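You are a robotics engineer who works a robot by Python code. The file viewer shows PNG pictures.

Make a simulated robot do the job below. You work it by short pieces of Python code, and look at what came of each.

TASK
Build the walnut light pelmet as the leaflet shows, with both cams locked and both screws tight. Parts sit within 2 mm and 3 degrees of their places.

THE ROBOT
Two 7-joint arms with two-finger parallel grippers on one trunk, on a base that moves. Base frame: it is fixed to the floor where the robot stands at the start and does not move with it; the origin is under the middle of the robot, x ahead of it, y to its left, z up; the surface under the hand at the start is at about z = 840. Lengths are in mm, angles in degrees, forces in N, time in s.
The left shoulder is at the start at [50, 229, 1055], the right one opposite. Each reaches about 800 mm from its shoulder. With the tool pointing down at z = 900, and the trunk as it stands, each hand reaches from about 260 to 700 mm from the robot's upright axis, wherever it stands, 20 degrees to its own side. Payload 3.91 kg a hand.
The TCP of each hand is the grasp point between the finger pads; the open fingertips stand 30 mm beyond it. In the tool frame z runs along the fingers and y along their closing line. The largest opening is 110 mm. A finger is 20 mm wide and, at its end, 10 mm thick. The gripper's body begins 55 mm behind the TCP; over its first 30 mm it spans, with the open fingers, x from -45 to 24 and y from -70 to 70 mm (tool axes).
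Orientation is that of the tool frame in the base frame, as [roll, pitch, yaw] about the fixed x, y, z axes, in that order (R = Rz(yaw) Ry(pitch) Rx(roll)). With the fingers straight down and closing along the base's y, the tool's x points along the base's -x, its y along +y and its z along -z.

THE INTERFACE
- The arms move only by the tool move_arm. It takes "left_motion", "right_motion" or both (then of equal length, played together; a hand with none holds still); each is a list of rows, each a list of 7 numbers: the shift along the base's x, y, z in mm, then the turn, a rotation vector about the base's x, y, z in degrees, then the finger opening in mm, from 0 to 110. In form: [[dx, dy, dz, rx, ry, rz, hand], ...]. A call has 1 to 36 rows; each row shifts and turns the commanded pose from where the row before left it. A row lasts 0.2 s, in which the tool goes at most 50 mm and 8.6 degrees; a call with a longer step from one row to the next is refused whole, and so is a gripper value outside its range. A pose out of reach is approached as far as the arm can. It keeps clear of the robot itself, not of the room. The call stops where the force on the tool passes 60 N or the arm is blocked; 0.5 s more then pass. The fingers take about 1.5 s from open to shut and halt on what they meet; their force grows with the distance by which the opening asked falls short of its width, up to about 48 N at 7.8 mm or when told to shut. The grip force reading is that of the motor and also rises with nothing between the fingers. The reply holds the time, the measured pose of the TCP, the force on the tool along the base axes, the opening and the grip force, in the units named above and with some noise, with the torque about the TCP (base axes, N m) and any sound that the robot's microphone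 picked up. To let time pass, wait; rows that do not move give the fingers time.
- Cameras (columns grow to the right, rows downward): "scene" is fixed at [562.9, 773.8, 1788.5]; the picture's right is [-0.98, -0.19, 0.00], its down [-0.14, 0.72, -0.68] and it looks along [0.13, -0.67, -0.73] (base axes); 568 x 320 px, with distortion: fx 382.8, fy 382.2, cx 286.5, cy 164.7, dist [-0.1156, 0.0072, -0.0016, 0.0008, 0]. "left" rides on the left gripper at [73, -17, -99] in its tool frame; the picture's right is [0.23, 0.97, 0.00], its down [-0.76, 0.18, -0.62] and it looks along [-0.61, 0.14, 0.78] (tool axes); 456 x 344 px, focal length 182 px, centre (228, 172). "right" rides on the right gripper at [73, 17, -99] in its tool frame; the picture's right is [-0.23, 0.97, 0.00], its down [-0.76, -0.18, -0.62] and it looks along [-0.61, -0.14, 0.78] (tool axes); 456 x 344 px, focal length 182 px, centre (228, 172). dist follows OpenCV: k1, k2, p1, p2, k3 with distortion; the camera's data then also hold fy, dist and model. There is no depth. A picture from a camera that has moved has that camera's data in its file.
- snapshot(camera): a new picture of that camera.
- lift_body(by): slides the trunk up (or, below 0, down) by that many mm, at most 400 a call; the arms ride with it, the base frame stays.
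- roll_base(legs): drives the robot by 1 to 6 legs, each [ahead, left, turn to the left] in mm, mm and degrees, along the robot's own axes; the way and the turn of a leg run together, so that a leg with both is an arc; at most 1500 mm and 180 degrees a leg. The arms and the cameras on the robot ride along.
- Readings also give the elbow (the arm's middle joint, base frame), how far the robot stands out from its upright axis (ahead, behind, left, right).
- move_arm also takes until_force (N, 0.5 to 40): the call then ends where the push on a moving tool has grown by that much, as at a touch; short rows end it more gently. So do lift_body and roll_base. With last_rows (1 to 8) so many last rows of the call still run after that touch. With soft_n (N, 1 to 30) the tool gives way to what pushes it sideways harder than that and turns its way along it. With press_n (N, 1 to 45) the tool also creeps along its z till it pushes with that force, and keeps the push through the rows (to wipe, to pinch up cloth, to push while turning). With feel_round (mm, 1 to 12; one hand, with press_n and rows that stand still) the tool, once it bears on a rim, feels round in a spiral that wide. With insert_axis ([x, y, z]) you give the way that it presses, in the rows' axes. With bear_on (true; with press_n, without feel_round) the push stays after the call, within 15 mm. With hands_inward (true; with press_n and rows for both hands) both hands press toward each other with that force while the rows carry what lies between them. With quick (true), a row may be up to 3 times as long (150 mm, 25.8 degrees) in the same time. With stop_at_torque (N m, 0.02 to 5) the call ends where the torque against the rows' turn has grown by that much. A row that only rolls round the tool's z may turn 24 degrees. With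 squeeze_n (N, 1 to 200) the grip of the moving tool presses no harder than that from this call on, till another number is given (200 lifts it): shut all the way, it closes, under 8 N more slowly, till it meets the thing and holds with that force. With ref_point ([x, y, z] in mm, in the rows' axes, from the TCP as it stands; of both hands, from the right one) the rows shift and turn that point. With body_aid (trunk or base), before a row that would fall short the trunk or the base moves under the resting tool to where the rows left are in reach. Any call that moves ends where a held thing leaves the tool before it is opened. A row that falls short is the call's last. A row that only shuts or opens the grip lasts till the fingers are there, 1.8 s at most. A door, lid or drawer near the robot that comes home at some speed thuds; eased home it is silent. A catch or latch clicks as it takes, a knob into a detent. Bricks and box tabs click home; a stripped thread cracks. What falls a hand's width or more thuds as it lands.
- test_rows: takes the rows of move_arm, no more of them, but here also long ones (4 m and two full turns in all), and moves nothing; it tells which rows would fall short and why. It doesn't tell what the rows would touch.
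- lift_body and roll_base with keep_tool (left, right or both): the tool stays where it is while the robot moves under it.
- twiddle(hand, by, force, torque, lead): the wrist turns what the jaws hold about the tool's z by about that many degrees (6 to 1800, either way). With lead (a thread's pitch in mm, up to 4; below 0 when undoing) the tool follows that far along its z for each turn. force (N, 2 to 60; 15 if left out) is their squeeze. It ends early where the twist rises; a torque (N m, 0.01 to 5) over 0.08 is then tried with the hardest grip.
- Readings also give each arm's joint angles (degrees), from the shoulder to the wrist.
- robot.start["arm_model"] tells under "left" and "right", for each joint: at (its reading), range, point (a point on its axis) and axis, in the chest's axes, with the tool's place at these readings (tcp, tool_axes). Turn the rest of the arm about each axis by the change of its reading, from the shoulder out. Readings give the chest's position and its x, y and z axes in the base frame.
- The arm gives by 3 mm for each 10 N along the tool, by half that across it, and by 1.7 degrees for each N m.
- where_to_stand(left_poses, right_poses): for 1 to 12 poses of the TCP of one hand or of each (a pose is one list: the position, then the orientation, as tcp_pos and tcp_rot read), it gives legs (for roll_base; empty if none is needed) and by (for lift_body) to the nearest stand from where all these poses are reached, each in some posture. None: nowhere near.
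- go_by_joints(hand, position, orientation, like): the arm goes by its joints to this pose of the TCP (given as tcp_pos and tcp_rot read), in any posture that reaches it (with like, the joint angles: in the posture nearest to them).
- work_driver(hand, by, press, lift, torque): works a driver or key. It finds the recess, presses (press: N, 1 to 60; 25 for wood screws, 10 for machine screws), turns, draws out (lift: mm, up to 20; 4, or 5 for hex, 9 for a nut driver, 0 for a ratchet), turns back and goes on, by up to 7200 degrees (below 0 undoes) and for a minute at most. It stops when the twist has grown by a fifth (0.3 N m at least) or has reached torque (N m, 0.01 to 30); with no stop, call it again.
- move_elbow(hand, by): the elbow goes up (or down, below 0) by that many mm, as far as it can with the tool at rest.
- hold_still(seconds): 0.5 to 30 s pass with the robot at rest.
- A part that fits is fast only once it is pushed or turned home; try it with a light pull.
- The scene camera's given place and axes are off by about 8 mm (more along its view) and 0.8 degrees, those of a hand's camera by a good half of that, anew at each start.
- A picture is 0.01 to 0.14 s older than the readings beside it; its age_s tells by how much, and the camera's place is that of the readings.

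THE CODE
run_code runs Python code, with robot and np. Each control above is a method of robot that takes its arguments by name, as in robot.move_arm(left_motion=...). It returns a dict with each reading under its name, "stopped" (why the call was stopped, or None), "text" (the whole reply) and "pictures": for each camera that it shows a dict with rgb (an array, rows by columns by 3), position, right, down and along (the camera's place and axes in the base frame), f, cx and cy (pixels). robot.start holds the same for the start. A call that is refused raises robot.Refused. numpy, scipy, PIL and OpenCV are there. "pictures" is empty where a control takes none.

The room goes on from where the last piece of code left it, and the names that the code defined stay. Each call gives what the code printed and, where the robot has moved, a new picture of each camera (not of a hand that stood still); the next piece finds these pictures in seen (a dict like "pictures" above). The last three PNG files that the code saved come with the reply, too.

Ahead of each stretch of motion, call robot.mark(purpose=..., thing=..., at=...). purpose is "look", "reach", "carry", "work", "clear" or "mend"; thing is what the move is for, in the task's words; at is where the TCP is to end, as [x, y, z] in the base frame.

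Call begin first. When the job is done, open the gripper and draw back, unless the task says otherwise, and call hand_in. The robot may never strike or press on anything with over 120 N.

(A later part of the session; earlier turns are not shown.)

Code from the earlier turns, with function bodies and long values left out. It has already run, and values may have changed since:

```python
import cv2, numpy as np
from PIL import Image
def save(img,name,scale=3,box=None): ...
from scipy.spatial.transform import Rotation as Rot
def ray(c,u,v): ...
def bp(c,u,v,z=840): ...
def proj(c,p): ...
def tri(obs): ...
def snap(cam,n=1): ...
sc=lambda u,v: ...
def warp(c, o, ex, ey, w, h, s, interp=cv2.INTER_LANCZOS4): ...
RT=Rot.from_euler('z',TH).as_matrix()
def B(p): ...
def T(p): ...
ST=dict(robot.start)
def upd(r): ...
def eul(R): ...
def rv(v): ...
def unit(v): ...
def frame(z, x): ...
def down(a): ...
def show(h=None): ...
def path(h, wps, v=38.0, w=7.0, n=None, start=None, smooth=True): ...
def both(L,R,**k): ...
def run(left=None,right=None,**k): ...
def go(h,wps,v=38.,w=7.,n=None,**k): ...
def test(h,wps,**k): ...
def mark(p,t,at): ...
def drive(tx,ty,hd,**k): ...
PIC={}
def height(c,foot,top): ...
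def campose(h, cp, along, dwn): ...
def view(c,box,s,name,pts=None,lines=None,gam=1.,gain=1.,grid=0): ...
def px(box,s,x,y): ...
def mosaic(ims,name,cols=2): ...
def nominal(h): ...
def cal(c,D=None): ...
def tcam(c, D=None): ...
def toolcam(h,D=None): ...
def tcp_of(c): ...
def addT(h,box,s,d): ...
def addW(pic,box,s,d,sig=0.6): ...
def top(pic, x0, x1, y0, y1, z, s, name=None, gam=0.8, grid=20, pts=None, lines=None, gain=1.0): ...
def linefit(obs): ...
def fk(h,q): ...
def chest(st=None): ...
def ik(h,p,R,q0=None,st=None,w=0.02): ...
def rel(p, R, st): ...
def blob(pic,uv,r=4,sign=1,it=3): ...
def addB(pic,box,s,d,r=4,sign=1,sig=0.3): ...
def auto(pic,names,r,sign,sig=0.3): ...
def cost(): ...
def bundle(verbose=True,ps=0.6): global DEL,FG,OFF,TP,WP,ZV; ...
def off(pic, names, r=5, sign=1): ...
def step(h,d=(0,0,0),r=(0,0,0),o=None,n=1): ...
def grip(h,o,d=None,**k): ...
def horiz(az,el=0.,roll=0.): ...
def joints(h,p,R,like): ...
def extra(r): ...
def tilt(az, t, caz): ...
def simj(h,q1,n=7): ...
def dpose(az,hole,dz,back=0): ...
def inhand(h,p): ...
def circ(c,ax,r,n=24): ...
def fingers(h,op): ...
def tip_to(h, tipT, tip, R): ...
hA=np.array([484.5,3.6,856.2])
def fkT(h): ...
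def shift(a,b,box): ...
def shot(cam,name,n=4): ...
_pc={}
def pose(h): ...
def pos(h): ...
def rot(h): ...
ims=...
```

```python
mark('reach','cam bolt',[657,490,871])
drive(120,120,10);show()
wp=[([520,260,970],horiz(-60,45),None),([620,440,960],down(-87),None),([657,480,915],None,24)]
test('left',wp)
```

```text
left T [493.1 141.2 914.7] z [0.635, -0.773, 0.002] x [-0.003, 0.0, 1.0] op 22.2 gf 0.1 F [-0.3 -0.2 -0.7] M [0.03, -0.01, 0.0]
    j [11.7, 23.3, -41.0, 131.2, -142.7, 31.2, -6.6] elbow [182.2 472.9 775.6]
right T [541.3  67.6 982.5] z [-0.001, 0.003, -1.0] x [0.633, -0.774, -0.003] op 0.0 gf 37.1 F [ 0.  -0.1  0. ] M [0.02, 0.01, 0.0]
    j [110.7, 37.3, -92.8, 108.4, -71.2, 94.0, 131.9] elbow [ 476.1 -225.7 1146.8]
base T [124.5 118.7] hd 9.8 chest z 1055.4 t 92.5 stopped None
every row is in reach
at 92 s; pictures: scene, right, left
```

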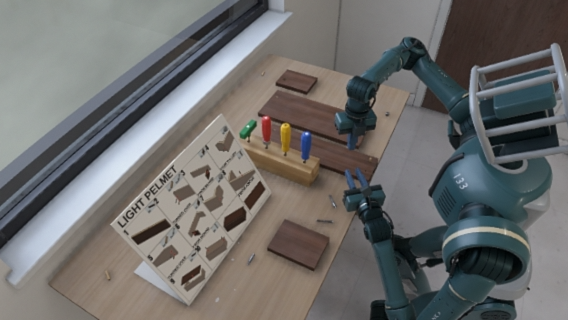

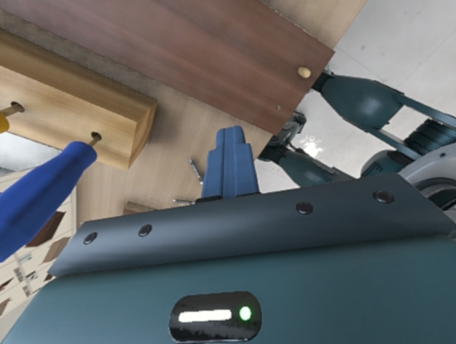

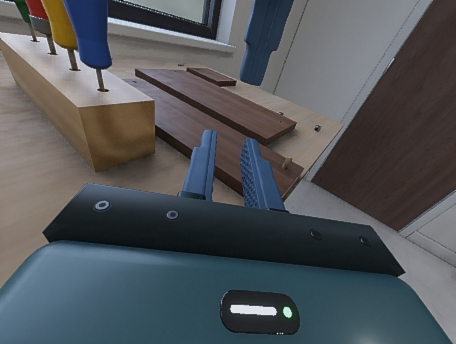

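```python
def sdbox(p,lo,hi):
    d=np.maximum(np.array(lo)-p,p-np.array(hi));return np.linalg.norm(np.maximum(d,0),axis=-1)+np.minimum(d.max(-1),0)
LU=np.array([0.5,0,0.866]);LN=np.array([0.866,0,-0.5])
OB={'table':lambda p:sdbox(p,[456,-463,790],[1115,815,840]),'block':lambda p:sdbox(p,[622,113,840],[900,183,908]),
 'drivers':lambda p:sdbox(p,[636,129,900],[810,168,1038]),'Tkey':lambda p:sdbox(p,[848,100,900],[875,192,976]),
 'leaflet':lambda p:sdbox(np.stack([(p-[722,0,842])@LU,p[...,1],(p-[722,0,842])@LN],-1),[0,250,-4],[302,678,8]),
 'wall':lambda p:np.minimum(sdbox(p,[1120,-2000,0],[1500,2500,925]),sdbox(p,[1200,-2000,0],[1500,2500,2500]))}
HP=np.array([[x,y,z] for x in(-24,24) for y in(-66,0,66) for z in(-55,-110)]+[[-46,y,z] for y in(-20,20) for z in(-60,-115)]+[[x,y,z] for x in(50,98) for y in(-40,40) for z in(-72,-125)],float)
def sim(h,wps,st=None,q=None,start=None,verbose=False,obs=None):
    rows=path(h,wps,v=45,w=9,smooth=False,start=start);p,R=(start[0].copy(),start[1].copy()) if start else (pos(h),rot(h));q=np.array(ST[h+'_joint angles'] if q is None else q,float)
    c,Rc=chest(st);best={};emax=0;ob=dict(OB);ob.update(obs or {})
    for i,r in enumerate(rows):
        p=p+r[:3];R=rv(r[3:6])@R;q,e,el,wr=ik(h,T(p),R,q0=q,st=st);emax=max(emax,e)
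        sh=fk(h,q)[2][1]@Rc.T+c;Rt=RT.T@R;t=np.linspace(0,1,12)[:,None]
        parts={'upper':(sh+t*(el-sh),58),'fore':(el+t*(wr-el),48),'wrist':(wr+t*Rt[:,2]*80,45),'hand':(T(p)+HP@Rt.T,0)}
        for k,(pts,rad) in parts.items():
            for o,f in ob.items():
                d=f(pts).min()-rad
                if d<best.get((k,o),(1e9,))[0]: best[(k,o)]=(round(float(d)),i)
        if verbose: print(i,T(p),q,e,el)
    print(h,'end q',q,'el',el,'err',emax,'near:',{a+'-'+b:v for (a,b),v in best.items() if v[0]<45});return q
sim('left',wp+[([657,490,871],None,None)],verbose=True)
```

```text
0 [498.2 163.6 925.1] [  18.1   27.9  -38.2  134.7 -137.    43.1   -2.2] 0.0 [212.2 502.2 794.3]
1 [503.2 185.9 935.5] [  26.4   31.8  -36.1  135.1 -128.2   53.5    0.3] 0.0 [241.1 526.9 821.1]
2 [508.3 208.3 945.9] [  34.8   34.7  -34.6  133.5 -118.5   63.2    1. ] 0.0 [266.6 545.3 850.3]
3 [513.3 230.6 956.3] [  42.9   36.4  -33.9  130.1 -109.5   72.7    0.4] 0.0 [288.8 557.  879. ]
4 [518.4 253.  966.7] [  50.5   37.   -34.3  125.5 -102.1   82.    -0.8] 0.0 [308.4 563.1 906.5]
5 [531.4 280.6 968.9] [ 56.1  37.4 -35.4 118.6 -97.   89.6  -7.5] 0.0 [320.3 566.8 927.7]
6 [548.1 310.5 967.2] [ 60.9  37.4 -37.5 110.9 -94.6  96.5 -16.4] 0.0 [330.2 568.1 945.9]
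7 [564.7 340.4 965.5] [ 65.6  36.9 -40.5 103.1 -94.5 102.9 -25.4] 0.0 [340.5 566.8 963.7]
8 [581.3 370.3 963.9] [ 70.2  36.  -44.1  95.3 -96.3 108.6 -34.8] 0.0 [350.5 563.7 981.4]
9 [597.9 400.3 962.2] [ 74.7  34.8 -48.4  87.4 -99.7 113.  -44.8] 0.0 [360.1 559.1 998.9]
10 [614.6 430.2 960.5] [  79.8   33.9  -54.9   79.6 -103.2  115.   -55.1] 0.0 [ 367.9  555.  1019.6]
11 [635.3 456.5 941.4] [  80.5   33.   -57.9   72.1 -107.   112.6  -63.4] 0.0 [ 371.8  550.8 1021.5]
12 [657.  480.4 913.2] [  79.9   31.7  -59.7   63.5 -109.6  107.9  -70.4] 0.0 [ 376.1  544.7 1017.5]
13 [657. 490. 871.] [  75.8   32.8  -60.5   63.4 -110.8  103.3  -71.8] 0.0 [368.8 549.1 998.7]
left end q [  75.8   32.8  -60.5   63.4 -110.8  103.3  -71.8] el [368.8 549.1 998.7] err 0 near: {'hand-leaflet': (36, 13)}
at 92 s; pictures: none, as the robot has not moved
```

```python
go('left',wp,v=32);show('left')
shot('left','L11',6)
a=top('L11',640,675,455,520,843,16,None,grid=5)
b=view(PIC['L11'],(195,90,265,160),12,None,gam=0.8)
mosaic([a,b],'a.png')
top('L11',470,660,310,460,855.6,6,'b.png',grid=10)
```

```text
left T [658.3 480.5 914.1] z [0.001, 0.001, -1.0] x [0.048, -0.999, -0.001] op 24.0 gf 0.2 F [ 0.4 -0.5  0.5] M [-0.01, -0.01, 0.01]
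    j [89.1, 33.3, -77.8, 61.5, -96.4, 99.9, -69.5] elbow [ 371.1  554.5 1054.2]
base T [124.7 119.1] hd 9.8 chest z 1055.6 t 96.6 stopped None
at 97 s; pictures: scene, left, b.png
```

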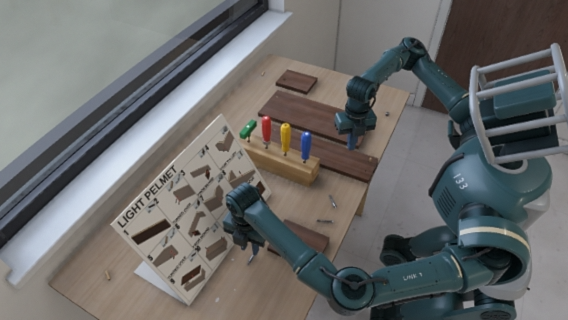

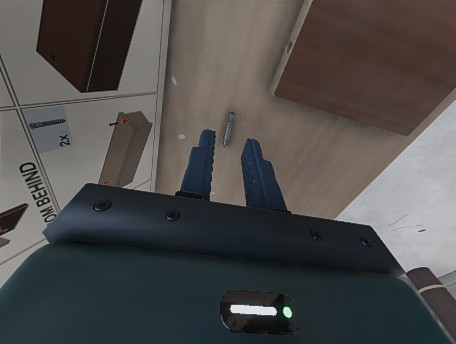

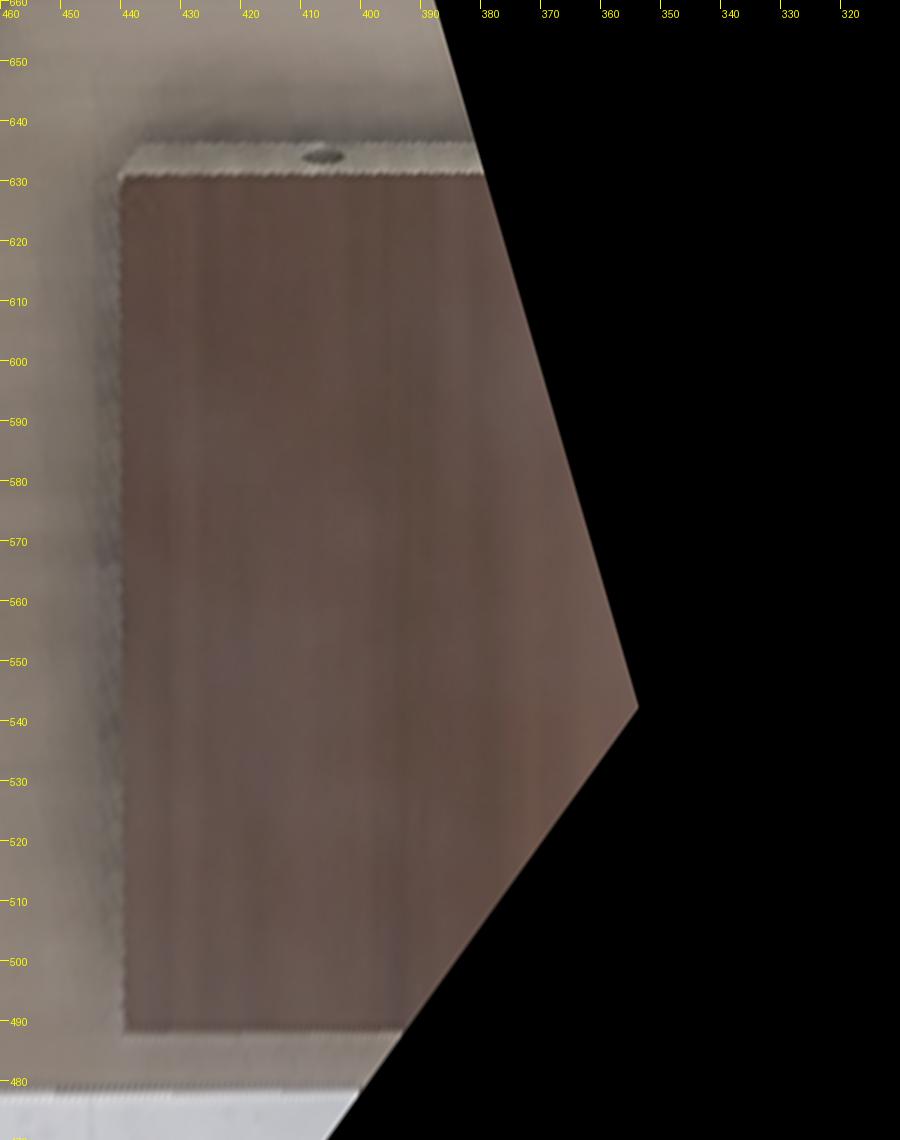

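```python
mosaic([a,b],'bolt.png')
view(PIC['L11'],(0,0,160,200),6,'leaf.png',gam=0.6)
```

```text
at 97 s; pictures: leaf.png
```

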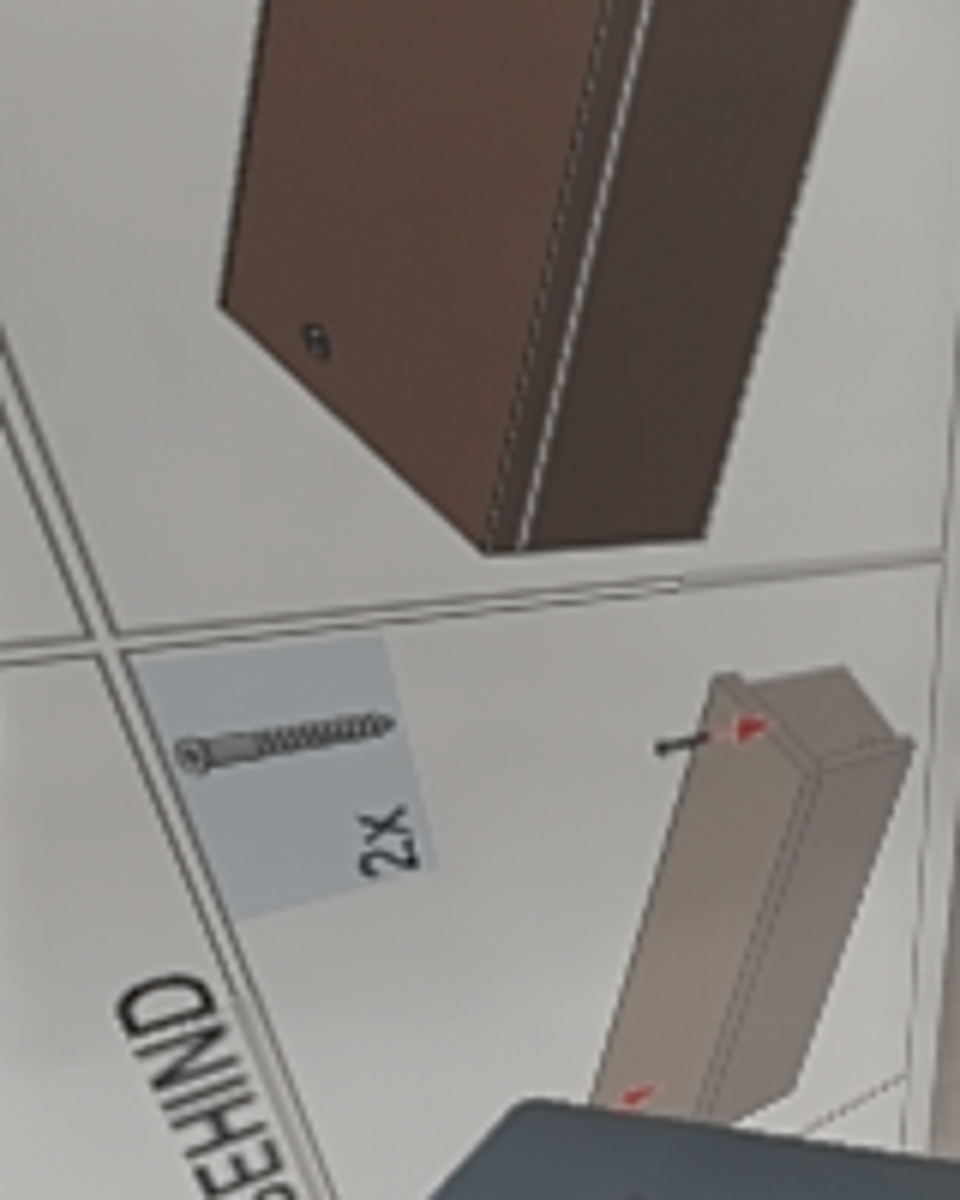

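```python
def mosaic(ims,name,cols=2):
    w=max(i.width for i in ims);h=max(i.height for i in ims);rows=(len(ims)+cols-1)//cols
    m=Image.new('RGB',(w*cols,h*rows))
    for k,i in enumerate(ims): m.paste(i,((k%cols)*w,(k//cols)*h))
    if max(m.size)>1980: print('scaled',1980/max(m.size));m=m.resize((int(m.width*1980/max(m.size)),int(m.height*1980/max(m.size))))
    m.save(name)
top('L11',640,675,455,520,843,16,'a.png',grid=5)
```

```text
at 97 s; pictures: a.png
```

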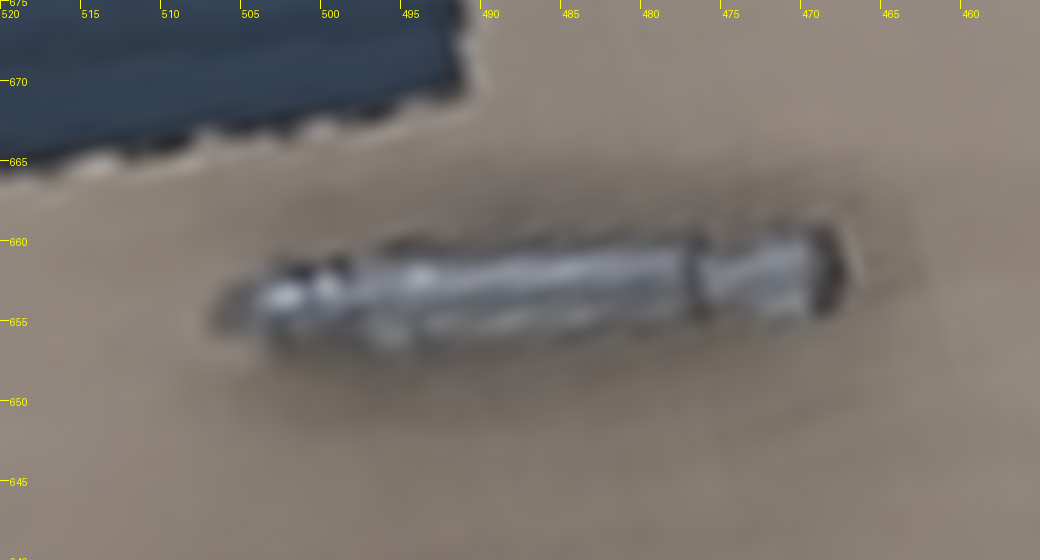

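```python
def creep(h,p,R=None,v=3,f=3,o=None):
    r=go(h,[(p,R,o)],v=v,until_force=f);return r
Rb=down(-86.3)
go('left',[([656.4,497,880],Rb,20)],v=15);print(T(pos('left')))
creep('left',[656.3,498,869.5],Rb);show('left')
shot('left','L12');top('L12',640,675,455,520,843,16,'a.png',grid=5)
```

```text
[657.4 497.1 880.4]
left T [656.8 497.1 870.8] z [0.003, 0.001, -1.0] x [0.06, -0.998, -0.001] op 20.5 gf 0.1 F [1.3 1.5 1.3] M [0.02, -0.01, 0.0]
    j [84.8, 35.4, -78.7, 61.8, -97.8, 95.1, -70.7] elbow [ 362.7  558.7 1033.8]
base T [124.8 119.1] hd 9.8 chest z 1055.6 t 99.5 stopped None
at 99 s; pictures: scene, left, a.png
```

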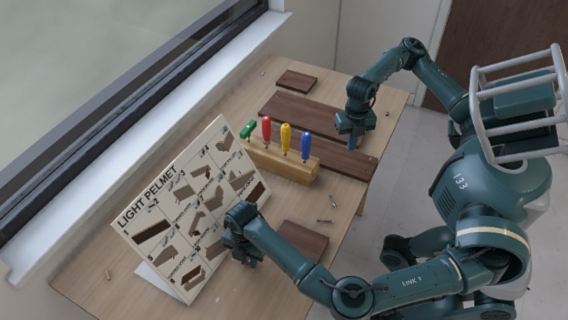

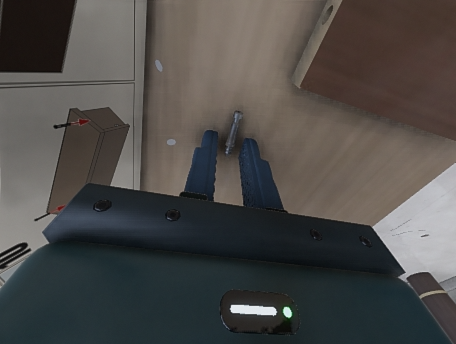

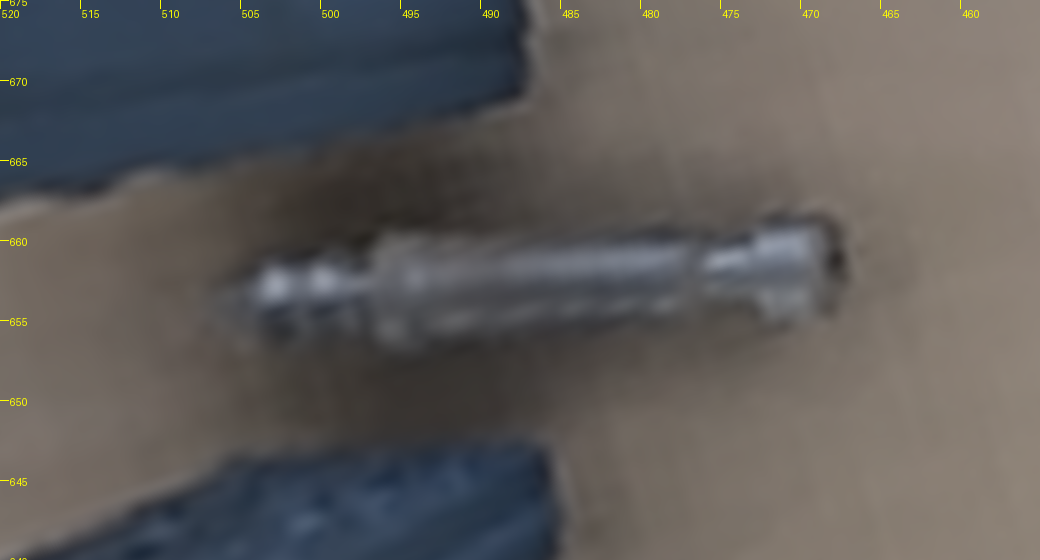

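```python
grip('left',0,d=(0.3,0,0.4));show('left')
HB=horiz(-60);BL=np.array([28.5,0,27.0])   # head top in left tool frame
headT=np.array([495,75,975.])
pl=tip_to('left',headT,BL,HB)
wl=[([655,495,915],None,None),([580,330,960],horiz(-70,45),None),(pl,HB,None)]
wr=[(headT+[0,0,55],down(30),22)]
sim('left',wl);sim('right',wr)
mark('carry','cam bolt',pl)
L_,R_=both(wl,wr,v=30);print(robot.test_rows(left_motion=L_,right_motion=R_)['text'],len(L_))
```

```text
left T [656.6 497.  870.8] z [0.003, 0.001, -1.0] x [0.06, -0.998, -0.001] op 6.0 gf 47.9 F [-0.7 -0.2  0.1] M [-0.01, 0.03, 0.04]
    j [84.8, 35.4, -78.7, 61.8, -97.8, 95.2, -70.7] elbow [ 362.7  558.7 1033.8]
base T [124.7 119.1] hd 9.8 chest z 1055.6 t 100.3 stopped None
left end q [  28.    25.8  -53.5  131.2 -143.5   30.3    6.9] el [257.1 496.7 808.6] err 0 near: {}
right end q [109.   35.2 -79.5 113.2 -66.7 102.9  61.8] el [ 485.9 -216.2 1145.3] err 0 near: {}
every row is in reach 19
at 100 s; pictures: scene, left
```

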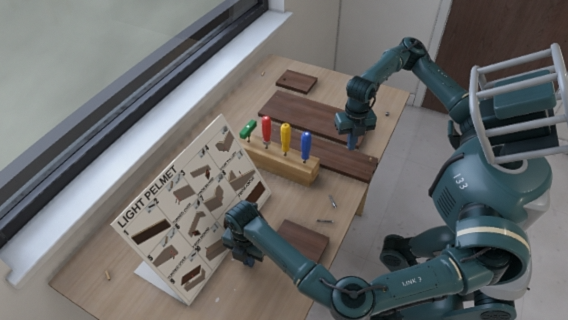

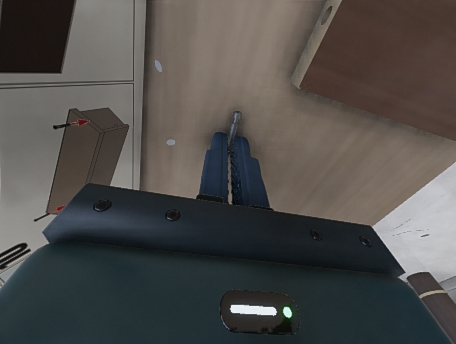

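```python
run(L_,R_);show()
def pair(n,s=12,hw=35,gam=0.8,ctr=None,lines=[]):
    ims=[]
    for h in('left','right'):
        k=h[0].upper()+str(n);shot(h,k);c=tcam(k);u,v=proj(c,ctr).astype(int)
        ims.append(view(PIC[k],(u-hw,v-hw,u+hw,v+hw),s,None,gam=gam,lines=[proj(c,l) for l in lines]))
        print(k,'box',(u-hw,v-hw))
    mosaic(ims,'a.png')
hd=inhand('left',BL)[0];print('head',hd)
pair(13,ctr=hd+[0,0,8],lines=fingers('right',23)+fingers('left',7)+[circ(hd,[0,0,1],3.2)])
```

```text
left T [482.5  98.2 946.1] z [0.499, -0.867, -0.0] x [0.002, 0.001, 1.0] op 6.0 gf 47.5 F [-0.1  0.6 -0.4] M [-0.03, 0.01, 0.01]
    j [32.4, 28.0, -57.3, 130.2, -147.2, 27.4, 13.8] elbow [265.7 510.4 824.5]
right T [ 494.6   73.9 1029.8] z [0.003, 0.002, -1.0] x [0.864, 0.503, 0.003] op 21.3 gf 0.1 F [ 0.2 -0.5 -0.8] M [-0.01, -0.01, -0.05]
    j [109.2, 35.5, -79.8, 112.6, -66.9, 102.9, 60.7] elbow [ 476.3 -216.5 1147.4]
base T [124.7 119.2] hd 9.8 chest z 1055.5 t 104.6 stopped None
head [496.   74.9 974.6]
L13 box (np.int64(205), np.int64(66))
R13 box (np.int64(195), np.int64(92))
at 105 s; pictures: scene, right, left, a.png
```

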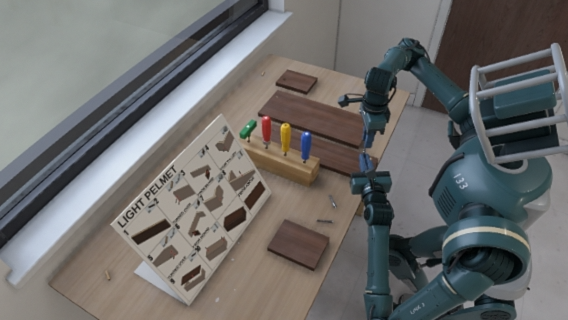

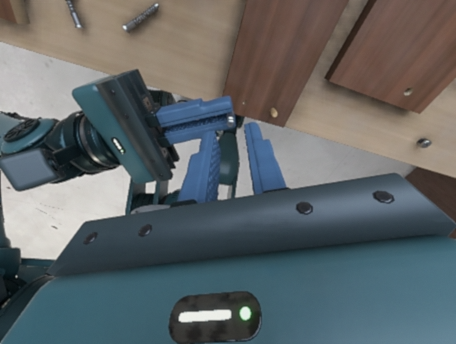

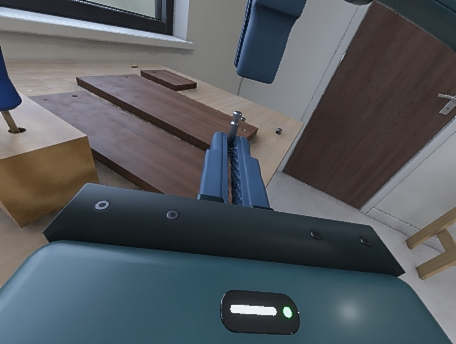

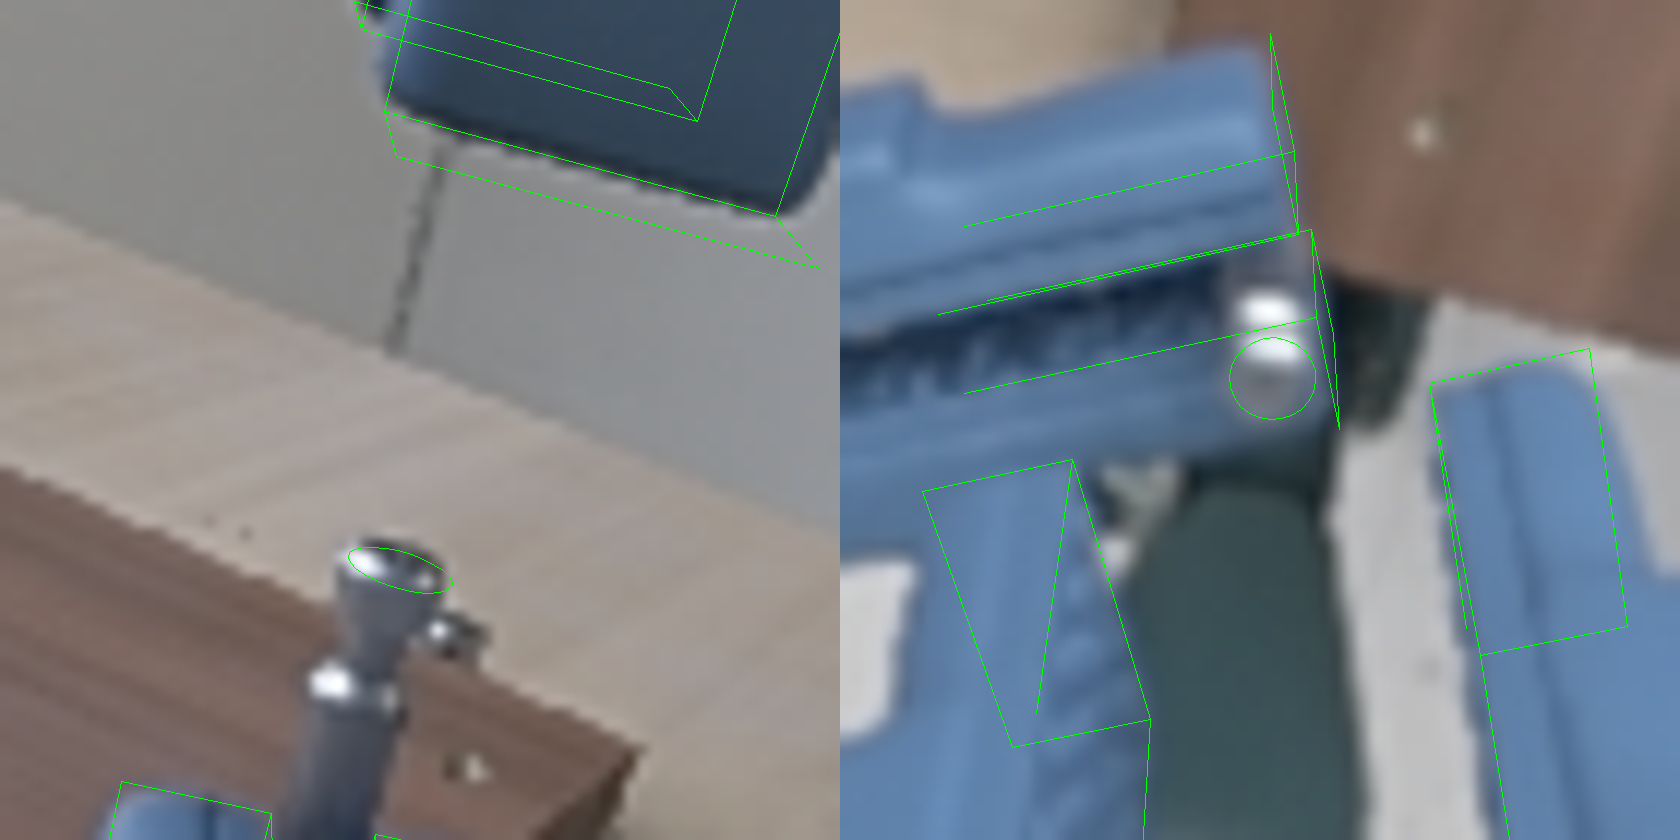

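```python
def settle(h,p,R=None,tol=0.5,k=3,v=8):
    for i in range(k):
        e=np.array(p)-T(pos(h));a=0 if R is None else np.degrees(Rot.from_matrix(R@rot(h).T).magnitude())
        if np.linalg.norm(e)<tol and a<0.4: break
        go(h,[(p,R,None)],v=v)
    print('settled',i,T(pos(h))-p)
mark('reach','cam bolt',[495.8,74.9,989])
go('right',[([495.8,74.9,989.5],down(30),None)],v=10,until_force=3);show('right')
hd=inhand('left',BL)[0];print('head',hd)
pair(14,ctr=hd+[0,0,-5],lines=fingers('right',23)+fingers('left',7)+[circ(hd,[0,0,1],3.2),inhand('right',[[0,0,10],[0,0,45]]),inhand('right',[[0,-21,10],[0,-21,30]])])
```

```text
right T [496.4  75.8 989.7] z [0.001, 0.001, -1.0] x [0.865, 0.501, 0.001] op 21.3 gf 0.1 F [-0.6 -0.2  0.2] M [-0.0, -0.03, 0.01]
    j [105.0, 36.5, -82.3, 115.9, -71.8, 99.2, 61.4] elbow [ 482.7 -218.2 1124.4]
base T [124.7 119.1] hd 9.8 chest z 1055.5 t 106.7 stopped None
head [496.2  75.  974.4]
L14 box (np.int64(201), np.int64(84))
R14 box (np.int64(197), np.int64(110))
at 107 s; pictures: scene, right, left, a.png
```

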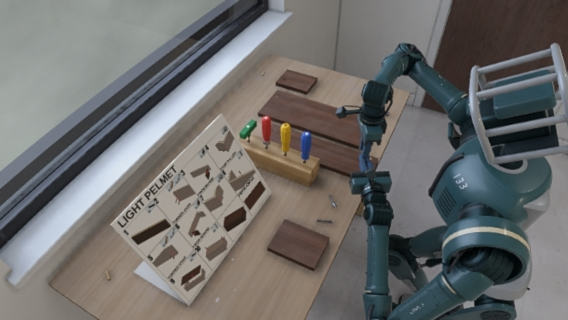

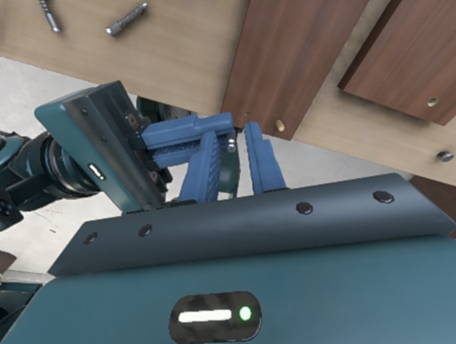

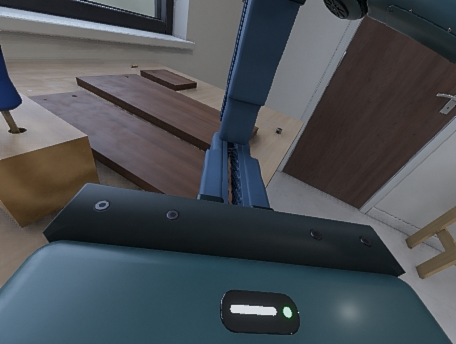

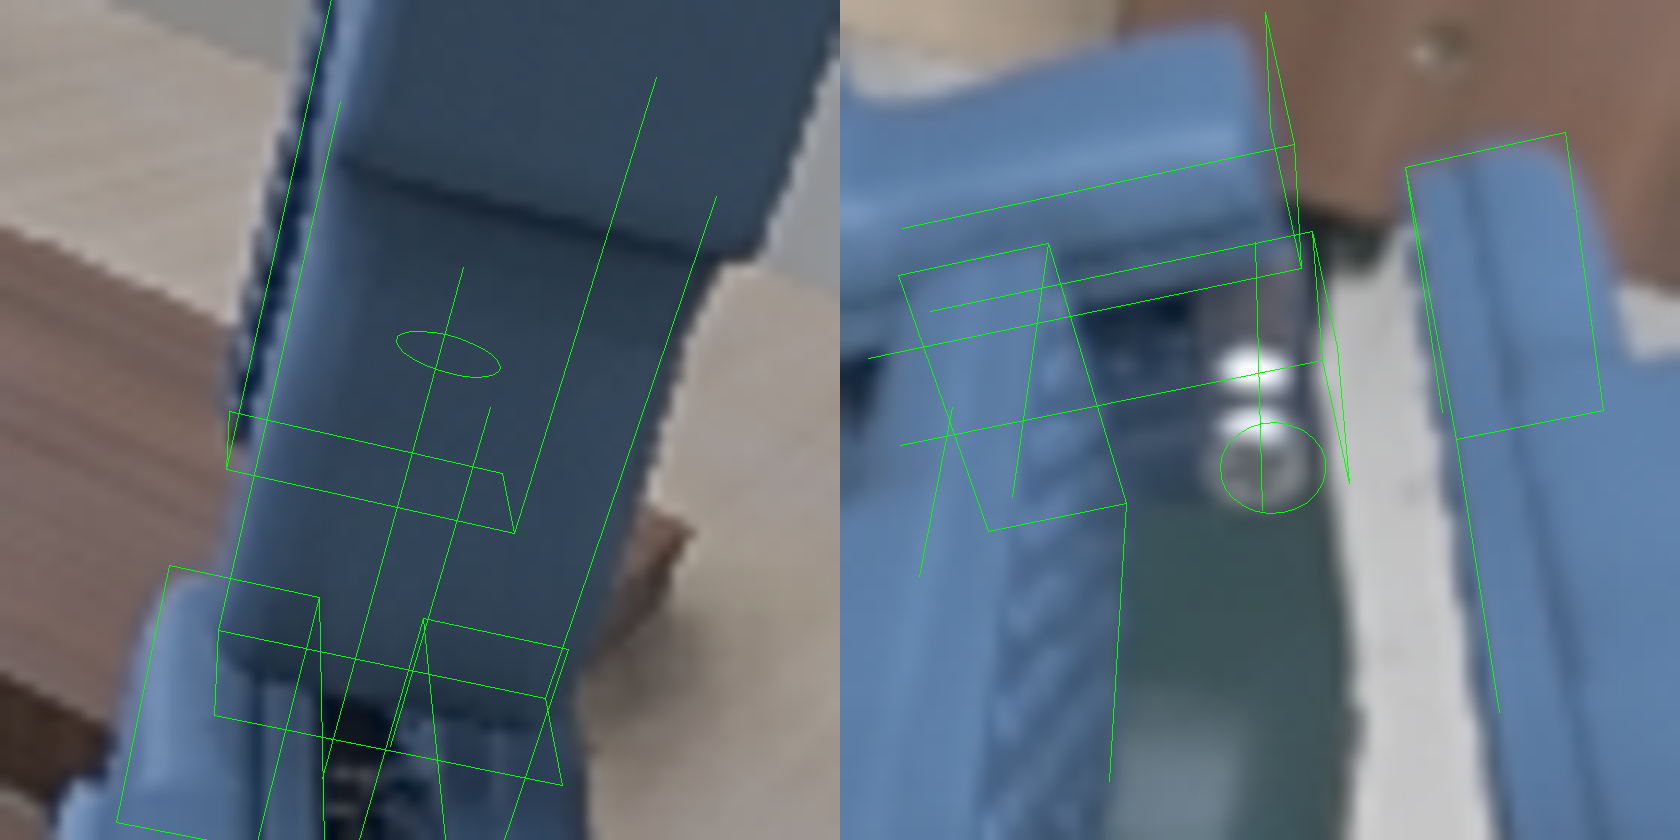

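```python
grip('right',0);show()
mark('clear','cam bolt',[455,140,925])
grip('left',24)
go('left',[(T(pos('left'))-(RT.T@HB)[:,2]*45,None,None)],v=20)
shot('right','R15');shot('left','L15')
tipR=np.array([0,0,30+(38.5-15.3)])
c=tcam('R15');hB=np.array([484,50,855.6]);print(inhand('right',tipR))
pair(15,ctr=inhand('right',[0,0,40])[0],lines=fingers('right',7)+[circ(inhand('right',tipR)[0],[0,0,1],1.5),circ(inhand('right',tipR-[0,0,11])[0],[0,0,1],3.7)])
top('R15',455,560,-40,100,855.6,8,'b.png',grid=10)
```

```text
left T [482.9  98.1 946.1] z [0.498, -0.867, -0.0] x [0.003, 0.001, 1.0] op 6.0 gf 48.1 F [ 0.4 -2.   0. ] M [-0.02, -0.02, -0.02]
    j [32.6, 28.0, -57.4, 130.1, -147.1, 27.3, 13.8] elbow [265.7 510.4 824.5]
right T [496.   77.2 990.4] z [0.001, 0.005, -1.0] x [0.87, 0.494, 0.003] op 4.3 gf 48.3 F [-0.3  1.9 -0.5] M [0.08, 0.07, 0.01]
    j [105.0, 36.5, -82.3, 115.9, -71.7, 99.1, 61.8] elbow [ 484.3 -224.1 1125.7]
base T [124.7 119.1] hd 9.8 chest z 1055.5 t 107.5 stopped None
[[496.9  76.3 936.7]]
L15 box (np.int64(191), np.int64(85))
R15 box (np.int64(196), np.int64(97))
at 110 s; pictures: scene, right, left, a.png, b.png
```

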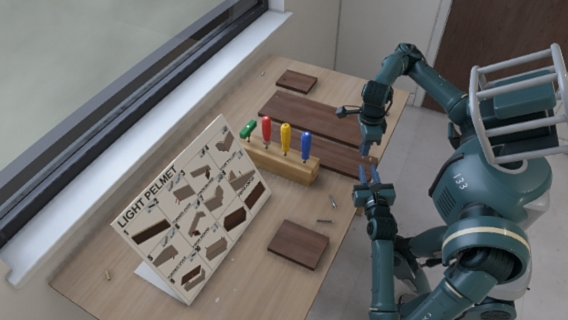

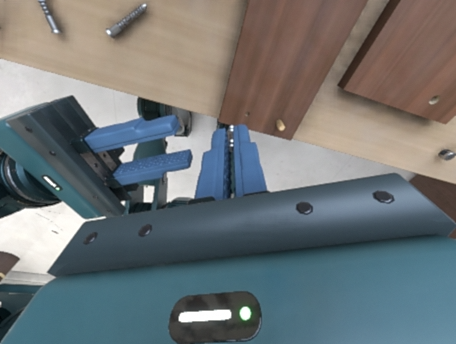

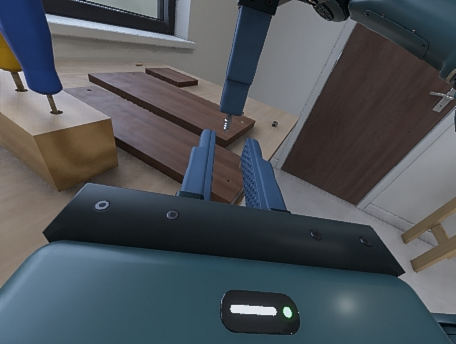

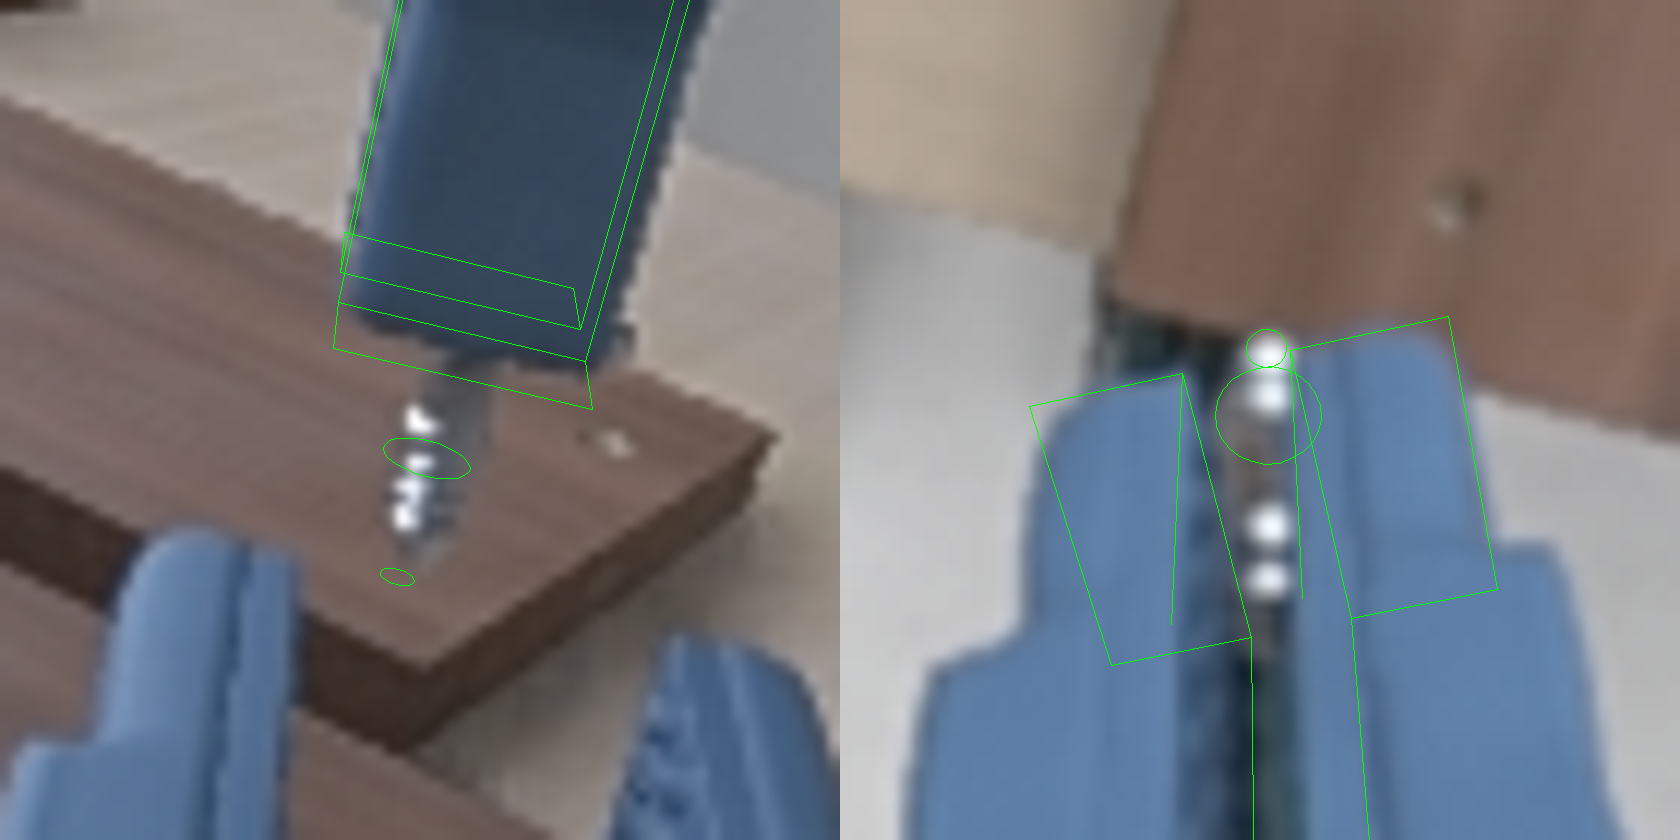

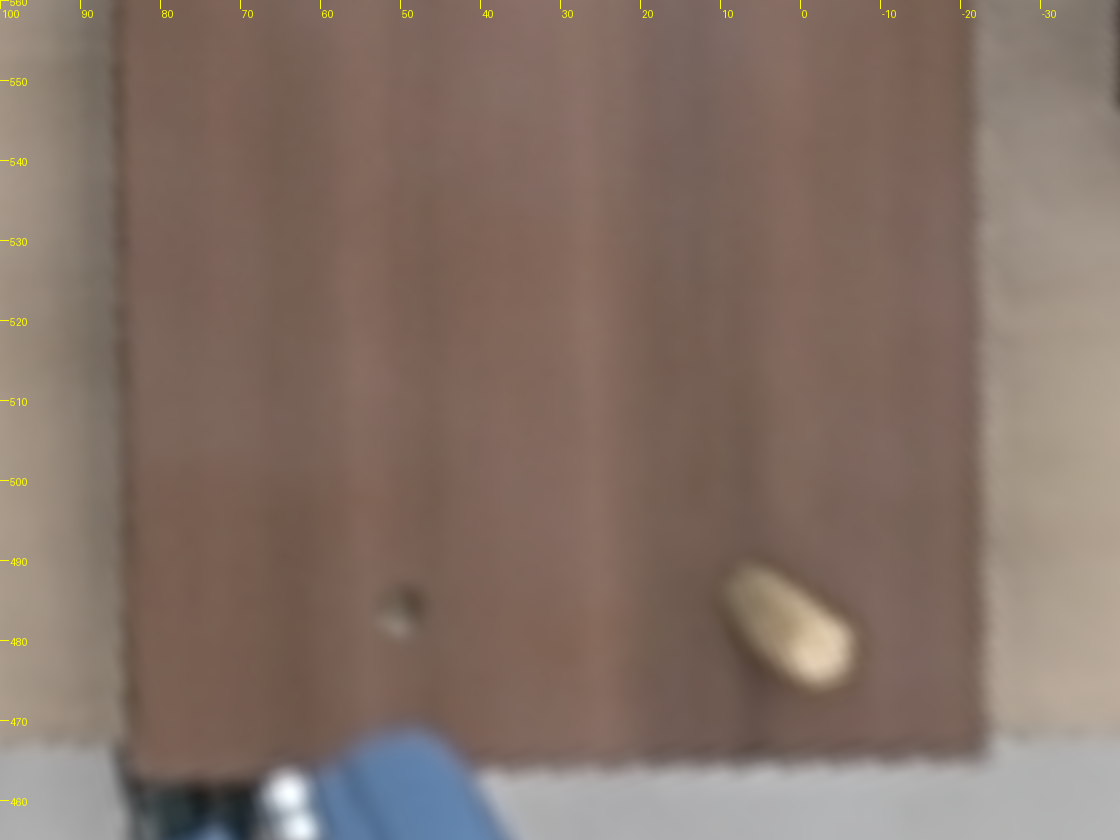

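```python
hB=np.array([483.8,49.9,855.6]);tipR=np.array([0,0,52.3])
RB=down(30)
pr=tip_to('right',hB+[0,0,4],tipR,RB)
mark('carry','cam bolt',pr)
L_,R_=both([([445,185,925],horiz(-70,10),None)],[(pr+[0,0,20],RB,None),(pr,RB,None)],v=16)
print(robot.test_rows(left_motion=L_,right_motion=R_)['text'])
run(L_,R_);show()
t=inhand('right',tipR)[0];print(t)
pair(16,ctr=hB+[0,0,8],hw=28,s=15,lines=[circ(t,[0,0,1],1.5),circ(t+[0,0,11],[0,0,1],3.7),circ(hB,[0,0,1],2.8)])
```

```text
every row is in reach
left T [445.4 185.3 924.7] z [0.335, -0.926, -0.176] x [0.06, -0.166, 0.984] op 23.6 gf 0.1 F [ 0.2  0.8 -0.5] M [0.02, -0.04, 0.02]
    j [68.4, 58.3, -89.7, 135.5, -92.3, 6.0, -18.7] elbow [251.3 630.8 985.1]
right T [482.8  50.2 911.9] z [-0.005, -0.002, -1.0] x [0.865, 0.501, -0.005] op 4.3 gf 47.8 F [-0.1 -0.6 -0.4] M [-0.01, -0.01, 0.02]
    j [97.9, 42.9, -88.6, 125.3, -81.0, 92.3, 62.3] elbow [ 474.7 -252.5 1086.6]
base T [124.7 119.1] hd 9.8 chest z 1054.2 t 111.7 stopped None
[482.5  50.1 859.6]
L16 box (np.int64(200), np.int64(98))
R16 box (np.int64(203), np.int64(98))
at 112 s; pictures: scene, right, left, a.png
```

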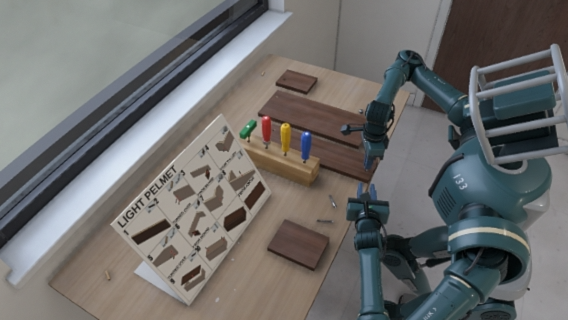

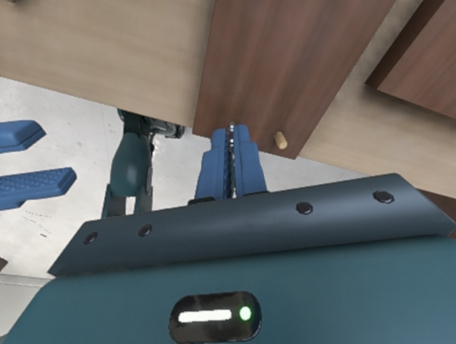

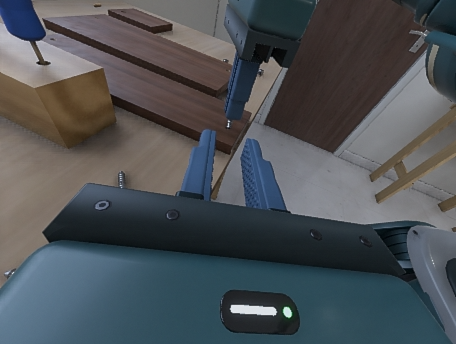

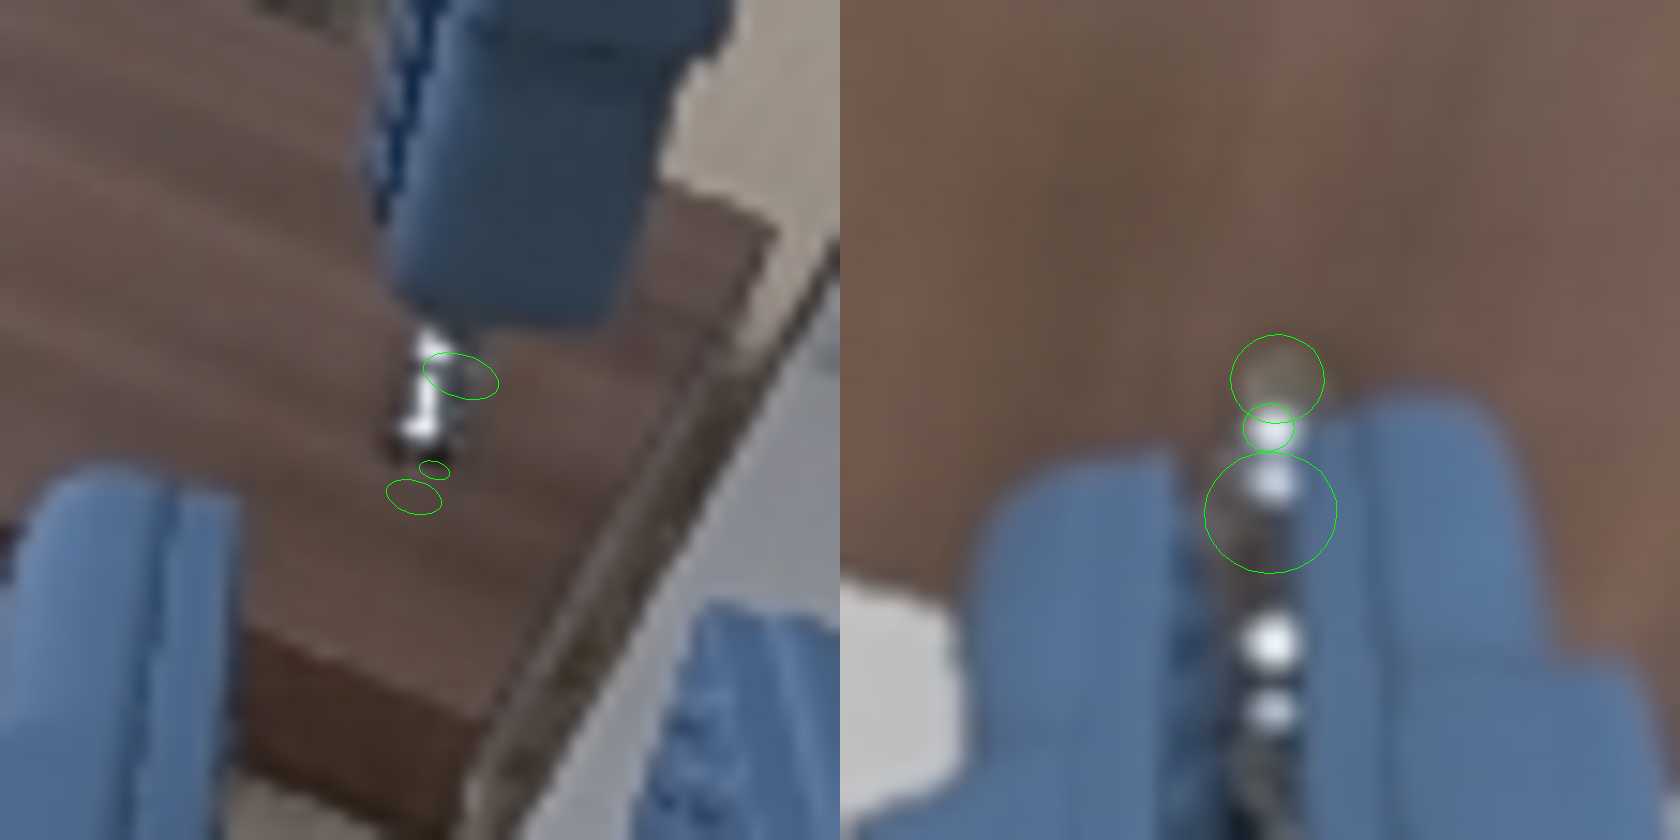

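```python
mark('work','cam bolt',tip_to('right',hB+[0,0,-11],tipR,RB))
run(right=step('right',(1.3,-0.1,-2),n=2));print(inhand('right',tipR))
r=run(right=step('right',n=3),press_n=10,feel_round=3);show('right');t=inhand('right',tipR)[0];print(t)
pair(17,ctr=hB+[0,0,8],hw=28,s=15,lines=[circ(hB,[0,0,1],2.8)])
```

```text
[[483.5  50.2 858.5]]
  >> the right tool went since the first touch: [0.5, -2.2, -3.4]
right T [485.1  48.1 908.2] z [0.005, 0.005, -1.0] x [0.873, 0.488, 0.006] op 4.3 gf 47.9 F [4.7 1.7 7.8] M [0.12, -0.24, -0.02]
    j [96.0, 43.6, -87.3, 125.8, -82.8, 92.7, 63.0] elbow [ 473.1 -252.7 1080.7]
base T [124.8 119.1] hd 9.8 chest z 1054.3 t 128.7 stopped None
[485.3  48.3 855.9]
L17 box (np.int64(200), np.int64(98))
R17 box (np.int64(200), np.int64(103))
at 129 s; pictures: scene, right, a.png
```

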